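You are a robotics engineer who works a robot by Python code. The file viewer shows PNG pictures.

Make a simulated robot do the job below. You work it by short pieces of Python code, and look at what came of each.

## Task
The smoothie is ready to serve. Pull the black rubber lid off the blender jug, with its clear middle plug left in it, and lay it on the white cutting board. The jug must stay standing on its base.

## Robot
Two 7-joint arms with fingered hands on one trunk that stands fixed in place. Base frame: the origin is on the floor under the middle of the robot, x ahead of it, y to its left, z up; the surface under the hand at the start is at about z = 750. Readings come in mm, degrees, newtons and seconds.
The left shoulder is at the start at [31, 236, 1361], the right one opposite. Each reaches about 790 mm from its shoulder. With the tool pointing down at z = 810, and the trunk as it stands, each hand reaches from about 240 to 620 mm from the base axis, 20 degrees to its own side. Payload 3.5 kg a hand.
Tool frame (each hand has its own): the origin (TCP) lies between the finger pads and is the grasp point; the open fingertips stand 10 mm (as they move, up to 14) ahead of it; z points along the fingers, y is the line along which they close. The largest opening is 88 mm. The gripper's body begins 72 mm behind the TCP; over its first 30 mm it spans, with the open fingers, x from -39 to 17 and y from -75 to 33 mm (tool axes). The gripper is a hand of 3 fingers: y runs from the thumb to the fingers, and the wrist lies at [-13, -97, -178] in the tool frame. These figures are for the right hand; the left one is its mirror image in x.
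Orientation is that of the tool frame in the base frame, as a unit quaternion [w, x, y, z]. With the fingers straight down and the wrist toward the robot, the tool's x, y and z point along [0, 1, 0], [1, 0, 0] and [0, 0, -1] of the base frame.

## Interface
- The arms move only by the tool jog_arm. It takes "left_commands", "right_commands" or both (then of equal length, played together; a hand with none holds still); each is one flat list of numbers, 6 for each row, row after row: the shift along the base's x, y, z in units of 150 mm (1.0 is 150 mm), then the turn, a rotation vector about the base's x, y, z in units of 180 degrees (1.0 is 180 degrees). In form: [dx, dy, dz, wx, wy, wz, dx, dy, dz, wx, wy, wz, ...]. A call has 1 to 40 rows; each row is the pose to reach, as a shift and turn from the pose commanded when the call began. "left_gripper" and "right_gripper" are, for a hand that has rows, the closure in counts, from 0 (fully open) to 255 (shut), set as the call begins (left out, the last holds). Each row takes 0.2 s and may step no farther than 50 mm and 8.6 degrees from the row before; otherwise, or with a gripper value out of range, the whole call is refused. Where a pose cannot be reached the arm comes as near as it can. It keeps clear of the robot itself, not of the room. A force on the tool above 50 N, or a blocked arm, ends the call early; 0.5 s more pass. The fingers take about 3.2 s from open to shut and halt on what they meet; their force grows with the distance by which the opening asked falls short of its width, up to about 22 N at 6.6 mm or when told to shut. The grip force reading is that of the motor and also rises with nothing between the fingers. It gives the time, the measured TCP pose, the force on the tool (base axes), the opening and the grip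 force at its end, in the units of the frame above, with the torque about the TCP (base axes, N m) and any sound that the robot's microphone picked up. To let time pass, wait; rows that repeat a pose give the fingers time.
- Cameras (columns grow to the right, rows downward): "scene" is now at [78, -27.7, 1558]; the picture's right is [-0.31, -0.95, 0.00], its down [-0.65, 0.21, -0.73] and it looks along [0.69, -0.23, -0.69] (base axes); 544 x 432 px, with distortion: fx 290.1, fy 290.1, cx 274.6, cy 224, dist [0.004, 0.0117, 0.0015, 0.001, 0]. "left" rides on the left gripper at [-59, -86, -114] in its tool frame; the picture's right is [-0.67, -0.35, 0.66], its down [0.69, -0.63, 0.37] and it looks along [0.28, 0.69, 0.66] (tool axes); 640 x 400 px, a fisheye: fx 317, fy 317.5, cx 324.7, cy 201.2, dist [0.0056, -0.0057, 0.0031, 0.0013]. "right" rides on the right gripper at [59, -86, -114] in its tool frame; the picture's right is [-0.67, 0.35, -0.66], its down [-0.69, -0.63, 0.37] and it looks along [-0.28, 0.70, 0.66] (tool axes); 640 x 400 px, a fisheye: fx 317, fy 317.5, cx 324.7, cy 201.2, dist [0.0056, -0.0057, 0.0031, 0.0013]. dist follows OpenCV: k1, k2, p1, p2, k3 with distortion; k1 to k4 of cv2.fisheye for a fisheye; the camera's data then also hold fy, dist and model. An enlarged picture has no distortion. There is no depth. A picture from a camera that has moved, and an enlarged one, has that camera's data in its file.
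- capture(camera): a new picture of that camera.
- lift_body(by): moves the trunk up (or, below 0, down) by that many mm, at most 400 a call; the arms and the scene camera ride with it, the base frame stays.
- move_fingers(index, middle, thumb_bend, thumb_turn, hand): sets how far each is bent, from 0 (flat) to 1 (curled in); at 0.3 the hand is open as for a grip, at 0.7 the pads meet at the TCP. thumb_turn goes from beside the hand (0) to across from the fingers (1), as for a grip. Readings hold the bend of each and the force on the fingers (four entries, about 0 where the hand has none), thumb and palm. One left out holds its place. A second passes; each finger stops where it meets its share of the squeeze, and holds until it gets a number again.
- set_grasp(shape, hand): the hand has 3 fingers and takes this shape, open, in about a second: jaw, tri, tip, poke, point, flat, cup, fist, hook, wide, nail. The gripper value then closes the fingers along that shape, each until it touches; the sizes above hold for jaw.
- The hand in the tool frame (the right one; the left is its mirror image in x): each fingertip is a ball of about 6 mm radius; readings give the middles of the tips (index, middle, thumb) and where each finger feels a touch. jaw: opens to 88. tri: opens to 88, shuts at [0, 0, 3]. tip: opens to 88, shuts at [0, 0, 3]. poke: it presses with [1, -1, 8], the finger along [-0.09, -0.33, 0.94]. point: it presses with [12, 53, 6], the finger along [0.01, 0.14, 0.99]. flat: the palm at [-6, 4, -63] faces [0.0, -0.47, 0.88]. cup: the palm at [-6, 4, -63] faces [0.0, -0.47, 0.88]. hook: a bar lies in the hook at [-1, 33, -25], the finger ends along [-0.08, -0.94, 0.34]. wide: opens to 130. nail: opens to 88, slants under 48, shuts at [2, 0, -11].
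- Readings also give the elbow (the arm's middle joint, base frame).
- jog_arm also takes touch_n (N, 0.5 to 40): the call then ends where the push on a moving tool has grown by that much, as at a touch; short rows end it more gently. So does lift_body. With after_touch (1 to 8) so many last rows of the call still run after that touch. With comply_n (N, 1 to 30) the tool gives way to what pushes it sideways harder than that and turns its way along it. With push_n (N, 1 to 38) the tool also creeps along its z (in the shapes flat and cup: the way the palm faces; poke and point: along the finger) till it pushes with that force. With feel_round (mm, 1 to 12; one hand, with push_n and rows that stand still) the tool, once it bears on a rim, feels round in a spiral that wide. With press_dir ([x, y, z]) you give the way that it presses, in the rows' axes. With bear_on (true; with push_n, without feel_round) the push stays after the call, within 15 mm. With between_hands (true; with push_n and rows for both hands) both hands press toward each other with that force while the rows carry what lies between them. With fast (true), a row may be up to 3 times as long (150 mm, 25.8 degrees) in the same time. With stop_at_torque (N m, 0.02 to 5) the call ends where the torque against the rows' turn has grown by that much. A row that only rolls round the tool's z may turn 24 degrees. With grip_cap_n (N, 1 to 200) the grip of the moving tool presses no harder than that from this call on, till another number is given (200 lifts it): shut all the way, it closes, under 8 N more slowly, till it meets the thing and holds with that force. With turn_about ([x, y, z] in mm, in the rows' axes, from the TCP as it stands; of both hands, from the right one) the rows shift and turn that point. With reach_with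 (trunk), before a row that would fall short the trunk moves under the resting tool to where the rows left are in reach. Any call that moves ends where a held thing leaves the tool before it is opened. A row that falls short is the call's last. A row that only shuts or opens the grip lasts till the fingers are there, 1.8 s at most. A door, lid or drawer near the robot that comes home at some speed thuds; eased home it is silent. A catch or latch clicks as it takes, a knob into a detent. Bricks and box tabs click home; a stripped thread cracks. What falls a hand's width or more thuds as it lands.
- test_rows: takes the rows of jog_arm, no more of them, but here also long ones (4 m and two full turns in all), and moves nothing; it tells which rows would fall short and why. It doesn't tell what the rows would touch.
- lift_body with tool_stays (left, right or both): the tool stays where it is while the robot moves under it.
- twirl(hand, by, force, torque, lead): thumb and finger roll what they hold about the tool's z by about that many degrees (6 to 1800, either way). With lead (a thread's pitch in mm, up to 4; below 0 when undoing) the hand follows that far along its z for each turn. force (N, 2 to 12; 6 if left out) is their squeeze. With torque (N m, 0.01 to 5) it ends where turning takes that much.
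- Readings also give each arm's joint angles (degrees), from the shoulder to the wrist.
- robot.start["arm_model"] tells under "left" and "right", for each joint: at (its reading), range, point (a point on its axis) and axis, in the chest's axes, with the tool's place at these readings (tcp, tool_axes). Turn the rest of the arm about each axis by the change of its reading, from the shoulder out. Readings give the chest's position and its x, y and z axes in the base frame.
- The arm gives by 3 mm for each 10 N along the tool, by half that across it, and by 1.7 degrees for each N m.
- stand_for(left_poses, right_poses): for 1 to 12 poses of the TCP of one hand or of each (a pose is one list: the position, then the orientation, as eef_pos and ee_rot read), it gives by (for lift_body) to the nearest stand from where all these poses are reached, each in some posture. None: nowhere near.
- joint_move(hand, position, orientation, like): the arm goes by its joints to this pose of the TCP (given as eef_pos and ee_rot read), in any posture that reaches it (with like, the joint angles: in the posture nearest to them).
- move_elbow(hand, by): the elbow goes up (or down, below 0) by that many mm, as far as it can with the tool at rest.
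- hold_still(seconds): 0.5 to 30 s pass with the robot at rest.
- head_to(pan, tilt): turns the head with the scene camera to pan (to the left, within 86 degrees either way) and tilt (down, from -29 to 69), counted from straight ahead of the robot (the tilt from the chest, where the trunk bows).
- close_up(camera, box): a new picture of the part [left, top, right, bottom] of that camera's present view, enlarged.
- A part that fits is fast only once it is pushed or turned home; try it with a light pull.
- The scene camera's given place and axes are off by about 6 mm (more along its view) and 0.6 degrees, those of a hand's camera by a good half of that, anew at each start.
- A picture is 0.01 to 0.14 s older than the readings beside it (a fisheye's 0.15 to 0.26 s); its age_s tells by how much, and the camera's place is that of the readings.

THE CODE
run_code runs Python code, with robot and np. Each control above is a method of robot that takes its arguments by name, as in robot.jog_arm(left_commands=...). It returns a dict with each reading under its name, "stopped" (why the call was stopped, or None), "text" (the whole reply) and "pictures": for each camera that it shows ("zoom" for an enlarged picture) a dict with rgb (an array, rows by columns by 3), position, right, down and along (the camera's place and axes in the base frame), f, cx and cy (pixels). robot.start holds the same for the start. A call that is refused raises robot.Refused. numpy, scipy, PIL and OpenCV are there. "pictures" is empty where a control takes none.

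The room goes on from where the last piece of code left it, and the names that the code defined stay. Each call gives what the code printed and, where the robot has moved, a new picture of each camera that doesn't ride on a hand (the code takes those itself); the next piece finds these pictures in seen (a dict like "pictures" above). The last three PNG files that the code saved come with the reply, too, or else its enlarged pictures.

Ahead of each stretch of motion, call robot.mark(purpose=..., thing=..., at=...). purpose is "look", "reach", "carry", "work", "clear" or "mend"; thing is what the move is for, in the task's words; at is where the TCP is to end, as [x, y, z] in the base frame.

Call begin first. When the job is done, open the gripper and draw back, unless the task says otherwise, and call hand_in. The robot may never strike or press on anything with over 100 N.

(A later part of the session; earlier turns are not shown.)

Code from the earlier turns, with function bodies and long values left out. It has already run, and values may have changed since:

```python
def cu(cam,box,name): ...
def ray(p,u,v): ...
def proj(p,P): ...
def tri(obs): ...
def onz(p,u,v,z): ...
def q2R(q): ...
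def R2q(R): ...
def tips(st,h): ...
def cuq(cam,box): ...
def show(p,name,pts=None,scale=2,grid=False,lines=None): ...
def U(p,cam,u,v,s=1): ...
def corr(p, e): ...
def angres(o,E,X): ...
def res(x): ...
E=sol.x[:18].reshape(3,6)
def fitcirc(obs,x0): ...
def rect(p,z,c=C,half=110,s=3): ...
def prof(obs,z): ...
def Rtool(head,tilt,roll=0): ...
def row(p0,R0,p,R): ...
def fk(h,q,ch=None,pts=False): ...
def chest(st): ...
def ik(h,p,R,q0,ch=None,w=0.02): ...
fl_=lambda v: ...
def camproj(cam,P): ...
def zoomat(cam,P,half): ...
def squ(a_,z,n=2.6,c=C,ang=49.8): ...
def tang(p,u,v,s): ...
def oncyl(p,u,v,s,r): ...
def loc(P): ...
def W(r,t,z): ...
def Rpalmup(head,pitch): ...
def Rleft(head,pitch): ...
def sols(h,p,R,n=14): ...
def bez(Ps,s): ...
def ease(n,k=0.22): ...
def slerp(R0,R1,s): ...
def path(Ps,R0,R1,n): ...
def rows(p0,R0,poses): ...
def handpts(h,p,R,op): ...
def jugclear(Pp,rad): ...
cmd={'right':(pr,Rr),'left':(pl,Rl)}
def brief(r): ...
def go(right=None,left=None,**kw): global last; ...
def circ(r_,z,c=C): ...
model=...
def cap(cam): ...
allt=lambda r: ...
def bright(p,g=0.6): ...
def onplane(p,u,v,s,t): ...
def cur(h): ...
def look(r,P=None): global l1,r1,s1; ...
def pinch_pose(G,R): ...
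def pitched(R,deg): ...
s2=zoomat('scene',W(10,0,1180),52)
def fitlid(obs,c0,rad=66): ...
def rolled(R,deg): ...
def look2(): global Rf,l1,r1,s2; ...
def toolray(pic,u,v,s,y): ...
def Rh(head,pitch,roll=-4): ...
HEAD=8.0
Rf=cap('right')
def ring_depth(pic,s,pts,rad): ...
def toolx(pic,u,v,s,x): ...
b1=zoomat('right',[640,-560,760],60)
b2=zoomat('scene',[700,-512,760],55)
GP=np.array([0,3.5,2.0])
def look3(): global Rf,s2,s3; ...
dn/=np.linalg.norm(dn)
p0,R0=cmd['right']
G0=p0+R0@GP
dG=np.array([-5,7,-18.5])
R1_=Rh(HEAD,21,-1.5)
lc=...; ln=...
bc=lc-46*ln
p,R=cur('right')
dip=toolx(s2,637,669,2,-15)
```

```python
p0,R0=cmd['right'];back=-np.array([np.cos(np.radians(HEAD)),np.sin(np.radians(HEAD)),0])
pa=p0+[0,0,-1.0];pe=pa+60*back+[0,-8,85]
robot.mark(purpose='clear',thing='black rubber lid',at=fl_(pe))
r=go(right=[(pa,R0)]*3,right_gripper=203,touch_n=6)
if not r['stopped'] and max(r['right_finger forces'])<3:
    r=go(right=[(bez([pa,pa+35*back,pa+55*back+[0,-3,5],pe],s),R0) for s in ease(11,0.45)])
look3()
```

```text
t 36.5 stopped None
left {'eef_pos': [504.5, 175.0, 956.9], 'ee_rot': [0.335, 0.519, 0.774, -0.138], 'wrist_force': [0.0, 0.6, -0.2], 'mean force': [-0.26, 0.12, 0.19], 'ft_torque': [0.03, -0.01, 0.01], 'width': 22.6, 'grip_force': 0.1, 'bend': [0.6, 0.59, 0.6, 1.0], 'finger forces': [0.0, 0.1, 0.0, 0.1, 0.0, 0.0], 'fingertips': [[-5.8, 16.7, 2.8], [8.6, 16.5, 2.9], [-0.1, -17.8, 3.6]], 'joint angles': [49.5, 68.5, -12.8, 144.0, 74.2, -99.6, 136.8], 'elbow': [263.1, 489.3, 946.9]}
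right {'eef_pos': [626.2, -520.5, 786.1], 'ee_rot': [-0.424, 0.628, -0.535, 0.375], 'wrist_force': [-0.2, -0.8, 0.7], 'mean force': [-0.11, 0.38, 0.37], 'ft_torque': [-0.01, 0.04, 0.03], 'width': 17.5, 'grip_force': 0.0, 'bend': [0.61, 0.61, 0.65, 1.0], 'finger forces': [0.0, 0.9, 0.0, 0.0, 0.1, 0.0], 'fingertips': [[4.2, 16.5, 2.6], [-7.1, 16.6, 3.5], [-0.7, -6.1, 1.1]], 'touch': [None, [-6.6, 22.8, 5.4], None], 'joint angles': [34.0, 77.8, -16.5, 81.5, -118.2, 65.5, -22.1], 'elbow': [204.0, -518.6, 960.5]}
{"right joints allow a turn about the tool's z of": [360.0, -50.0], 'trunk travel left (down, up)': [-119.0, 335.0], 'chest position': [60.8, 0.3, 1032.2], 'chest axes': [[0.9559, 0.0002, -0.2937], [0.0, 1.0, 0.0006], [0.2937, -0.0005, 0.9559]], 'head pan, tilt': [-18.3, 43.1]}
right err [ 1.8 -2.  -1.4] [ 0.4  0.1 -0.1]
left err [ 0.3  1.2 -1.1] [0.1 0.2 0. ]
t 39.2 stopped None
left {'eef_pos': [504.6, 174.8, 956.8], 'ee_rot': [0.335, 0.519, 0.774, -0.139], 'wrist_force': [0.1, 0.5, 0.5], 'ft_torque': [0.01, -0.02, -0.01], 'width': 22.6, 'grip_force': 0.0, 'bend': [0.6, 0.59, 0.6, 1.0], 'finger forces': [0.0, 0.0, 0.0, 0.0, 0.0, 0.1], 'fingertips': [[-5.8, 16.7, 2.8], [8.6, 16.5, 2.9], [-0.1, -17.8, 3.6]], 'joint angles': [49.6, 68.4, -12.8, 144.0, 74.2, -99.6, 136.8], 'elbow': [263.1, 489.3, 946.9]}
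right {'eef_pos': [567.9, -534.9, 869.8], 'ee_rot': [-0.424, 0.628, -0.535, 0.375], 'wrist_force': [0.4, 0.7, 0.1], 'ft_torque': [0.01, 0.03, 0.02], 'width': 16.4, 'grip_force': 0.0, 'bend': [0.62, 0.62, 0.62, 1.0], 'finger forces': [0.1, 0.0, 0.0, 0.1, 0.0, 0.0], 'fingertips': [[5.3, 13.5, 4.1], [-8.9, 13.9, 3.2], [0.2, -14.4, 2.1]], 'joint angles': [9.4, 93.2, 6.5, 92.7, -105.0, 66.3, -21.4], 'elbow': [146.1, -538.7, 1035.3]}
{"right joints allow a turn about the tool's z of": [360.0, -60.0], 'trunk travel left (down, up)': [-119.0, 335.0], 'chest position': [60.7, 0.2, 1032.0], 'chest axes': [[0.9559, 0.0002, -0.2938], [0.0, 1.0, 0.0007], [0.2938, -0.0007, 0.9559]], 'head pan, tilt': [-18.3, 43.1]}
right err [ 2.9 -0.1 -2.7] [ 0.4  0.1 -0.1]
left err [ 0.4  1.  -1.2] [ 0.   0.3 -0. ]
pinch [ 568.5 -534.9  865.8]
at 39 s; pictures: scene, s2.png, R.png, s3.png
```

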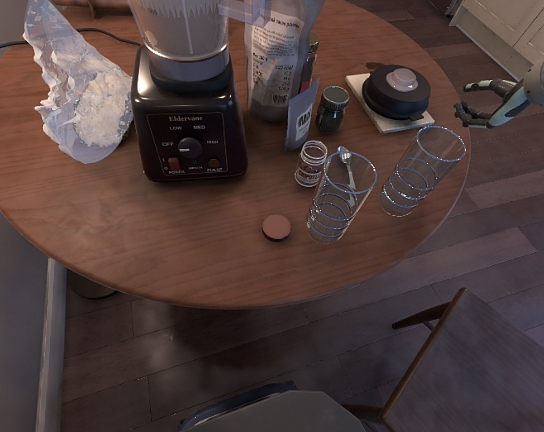

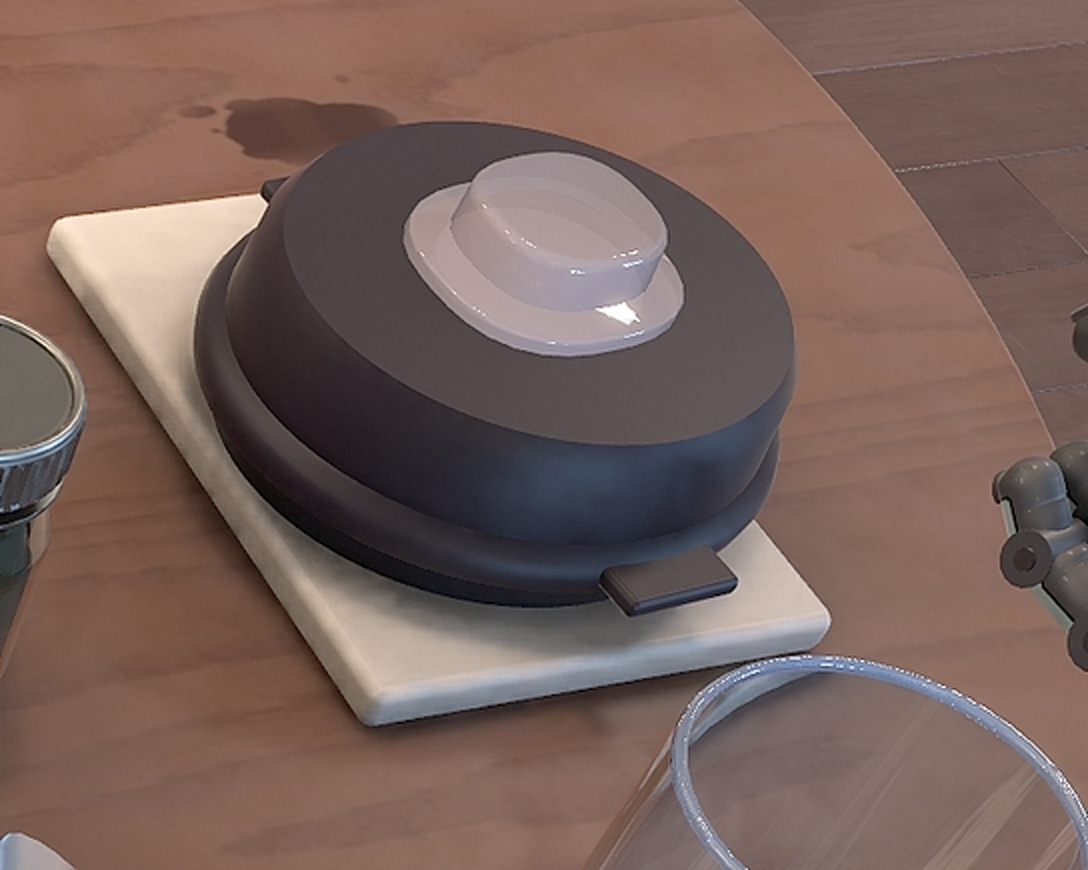

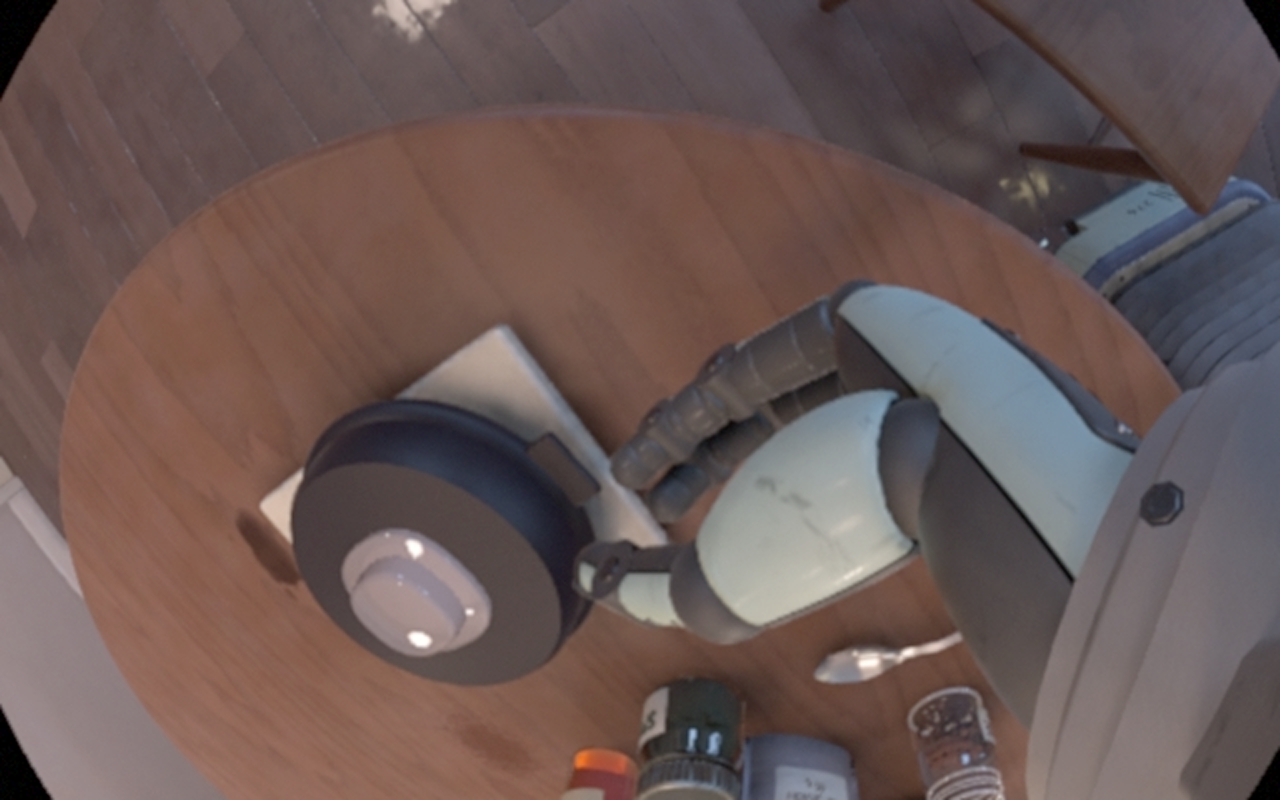

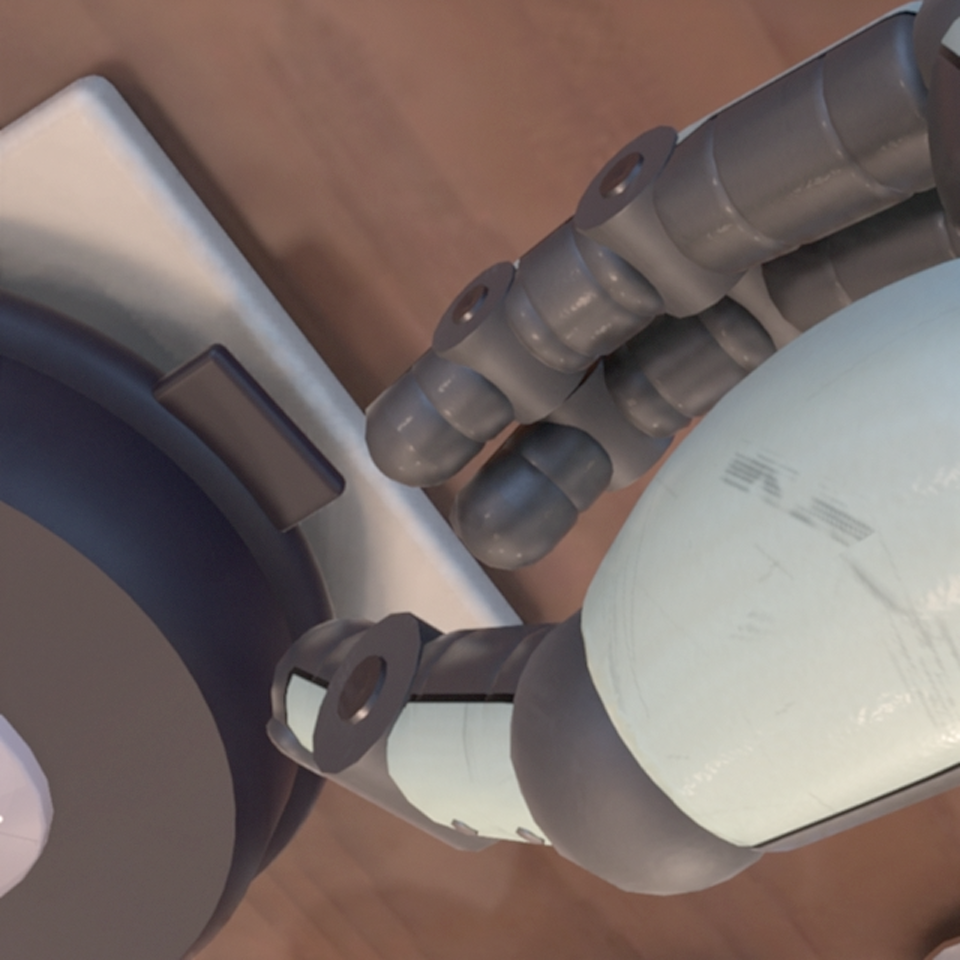

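```python
p0,R0=cmd['right'];pe=p0+[-15,0,70]
robot.mark(purpose='clear',thing='black rubber lid',at=fl_(pe))
ss=ease(8,0.4)
r=go(right=[(p0+(pe-p0)*s,R0) for s in ss],left=[cmd['left']]*8,right_gripper=0,left_gripper=0)
jm=model[1:3]+[circ(74.5,1154)]
show(bright(cap('left'),.8),'L.png',scale=1.7,lines=jm)
j=corr(cuq('scene',[90,0,330,192]),E[0]);show(bright(j,.8),'j.png',scale=1.8,lines=jm)
```

```text
t 41.9 stopped None
left {'eef_pos': [504.8, 175.6, 956.0], 'ee_rot': [0.335, 0.519, 0.774, -0.139], 'wrist_force': [-0.2, 0.6, 0.1], 'ft_torque': [0.01, 0.0, -0.02], 'width': 82.3, 'grip_force': 0.1, 'bend': [0.3, 0.3, 0.35, 0.97], 'finger forces': [0.0, 0.0, 0.0, 0.0, 0.0, 0.1], 'fingertips': [[-4.6, 49.5, 2.4], [9.3, 49.0, 4.3], [0.0, -49.4, 0.9]], 'joint angles': [49.3, 68.6, -12.4, 143.9, 74.3, -99.3, 136.4], 'elbow': [260.7, 489.8, 948.9]}
right {'eef_pos': [553.0, -533.9, 939.9], 'ee_rot': [-0.424, 0.628, -0.535, 0.375], 'wrist_force': [0.4, 0.4, -1.0], 'ft_torque': [0.0, -0.03, 0.01], 'width': 82.2, 'grip_force': 0.0, 'bend': [0.3, 0.3, 0.36, 0.97], 'finger forces': [0.0, 0.1, 0.1, 0.1, 0.0, 0.0], 'fingertips': [[4.7, 50.2, 2.5], [-8.5, 49.7, 4.0], [0.0, -49.6, 1.4]], 'joint angles': [-1.5, 96.6, 25.9, 93.2, -104.1, 76.6, -24.8], 'elbow': [133.5, -538.2, 1059.0]}
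{"left joints allow a turn about the tool's z of": [60.0, -20.0], "right joints allow a turn about the tool's z of": [310.0, -70.0], 'trunk travel left (down, up)': [-119.0, 335.0], 'chest position': [60.7, 0.2, 1032.0], 'chest axes': [[0.9559, 0.0002, -0.2938], [0.0, 1.0, 0.0007], [0.2938, -0.0006, 0.9559]], 'head pan, tilt': [-18.3, 43.1]}
right err [ 3.   0.9 -2.6] [ 0.4  0.1 -0.1]
left err [ 0.6  1.8 -2. ] [ 0.   0.3 -0. ]
at 42 s; pictures: scene, L.png, j.png
```

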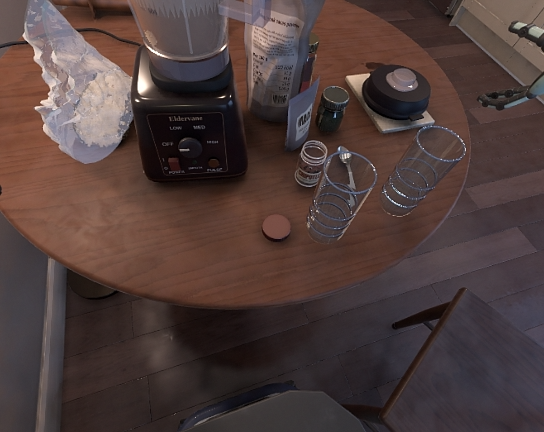

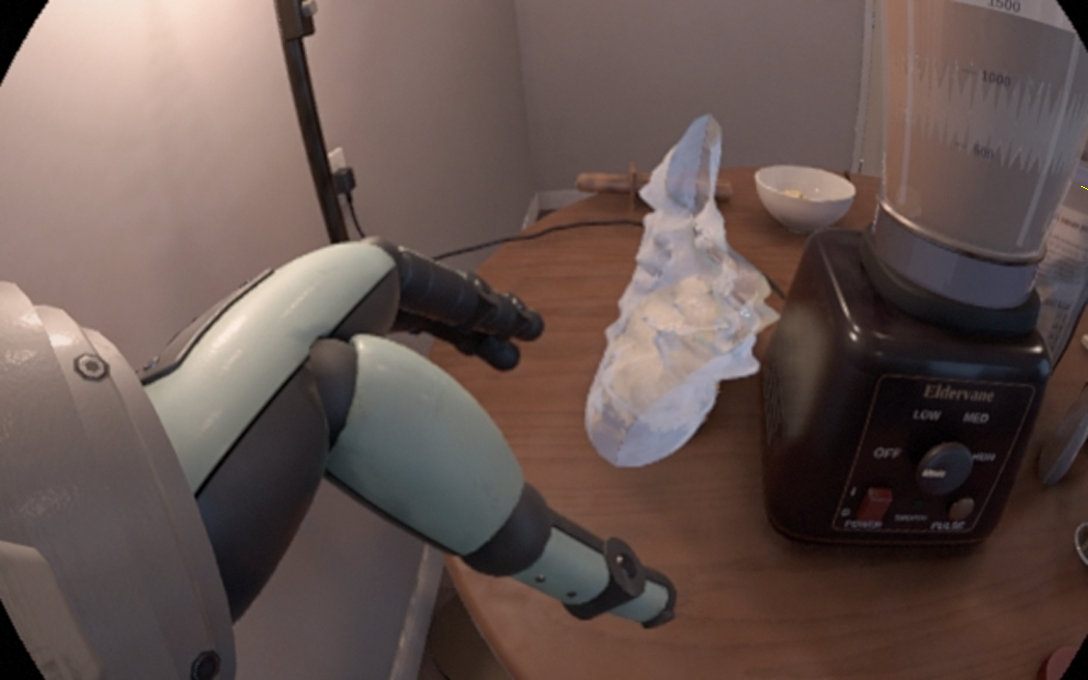

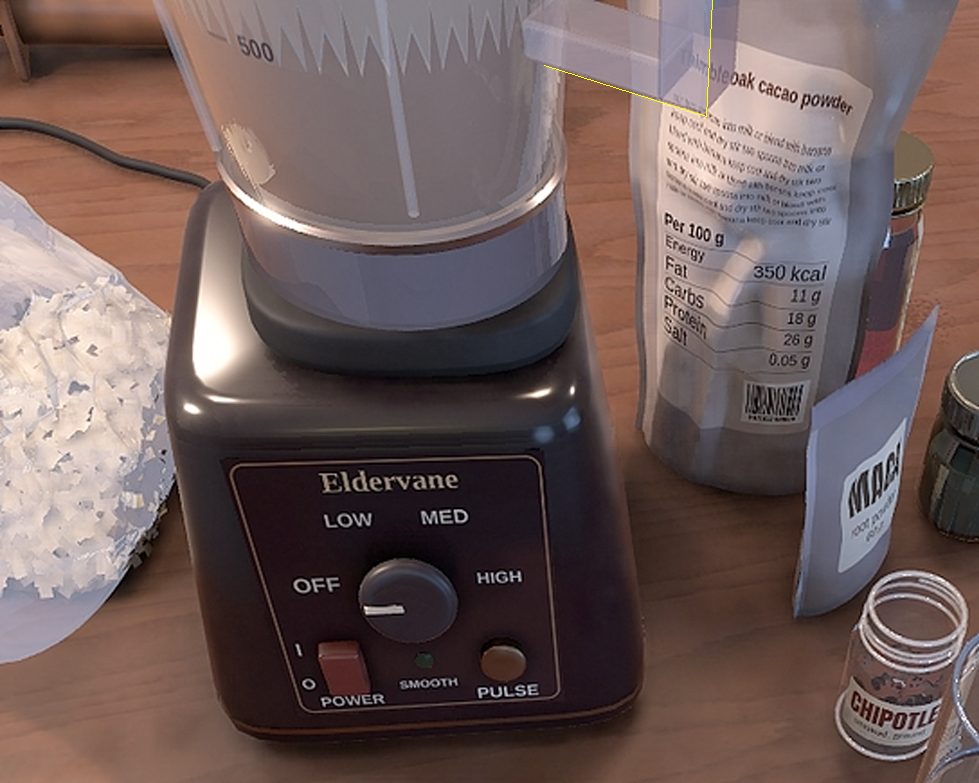

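Request:
hand_in()

```text
Handed in.
```

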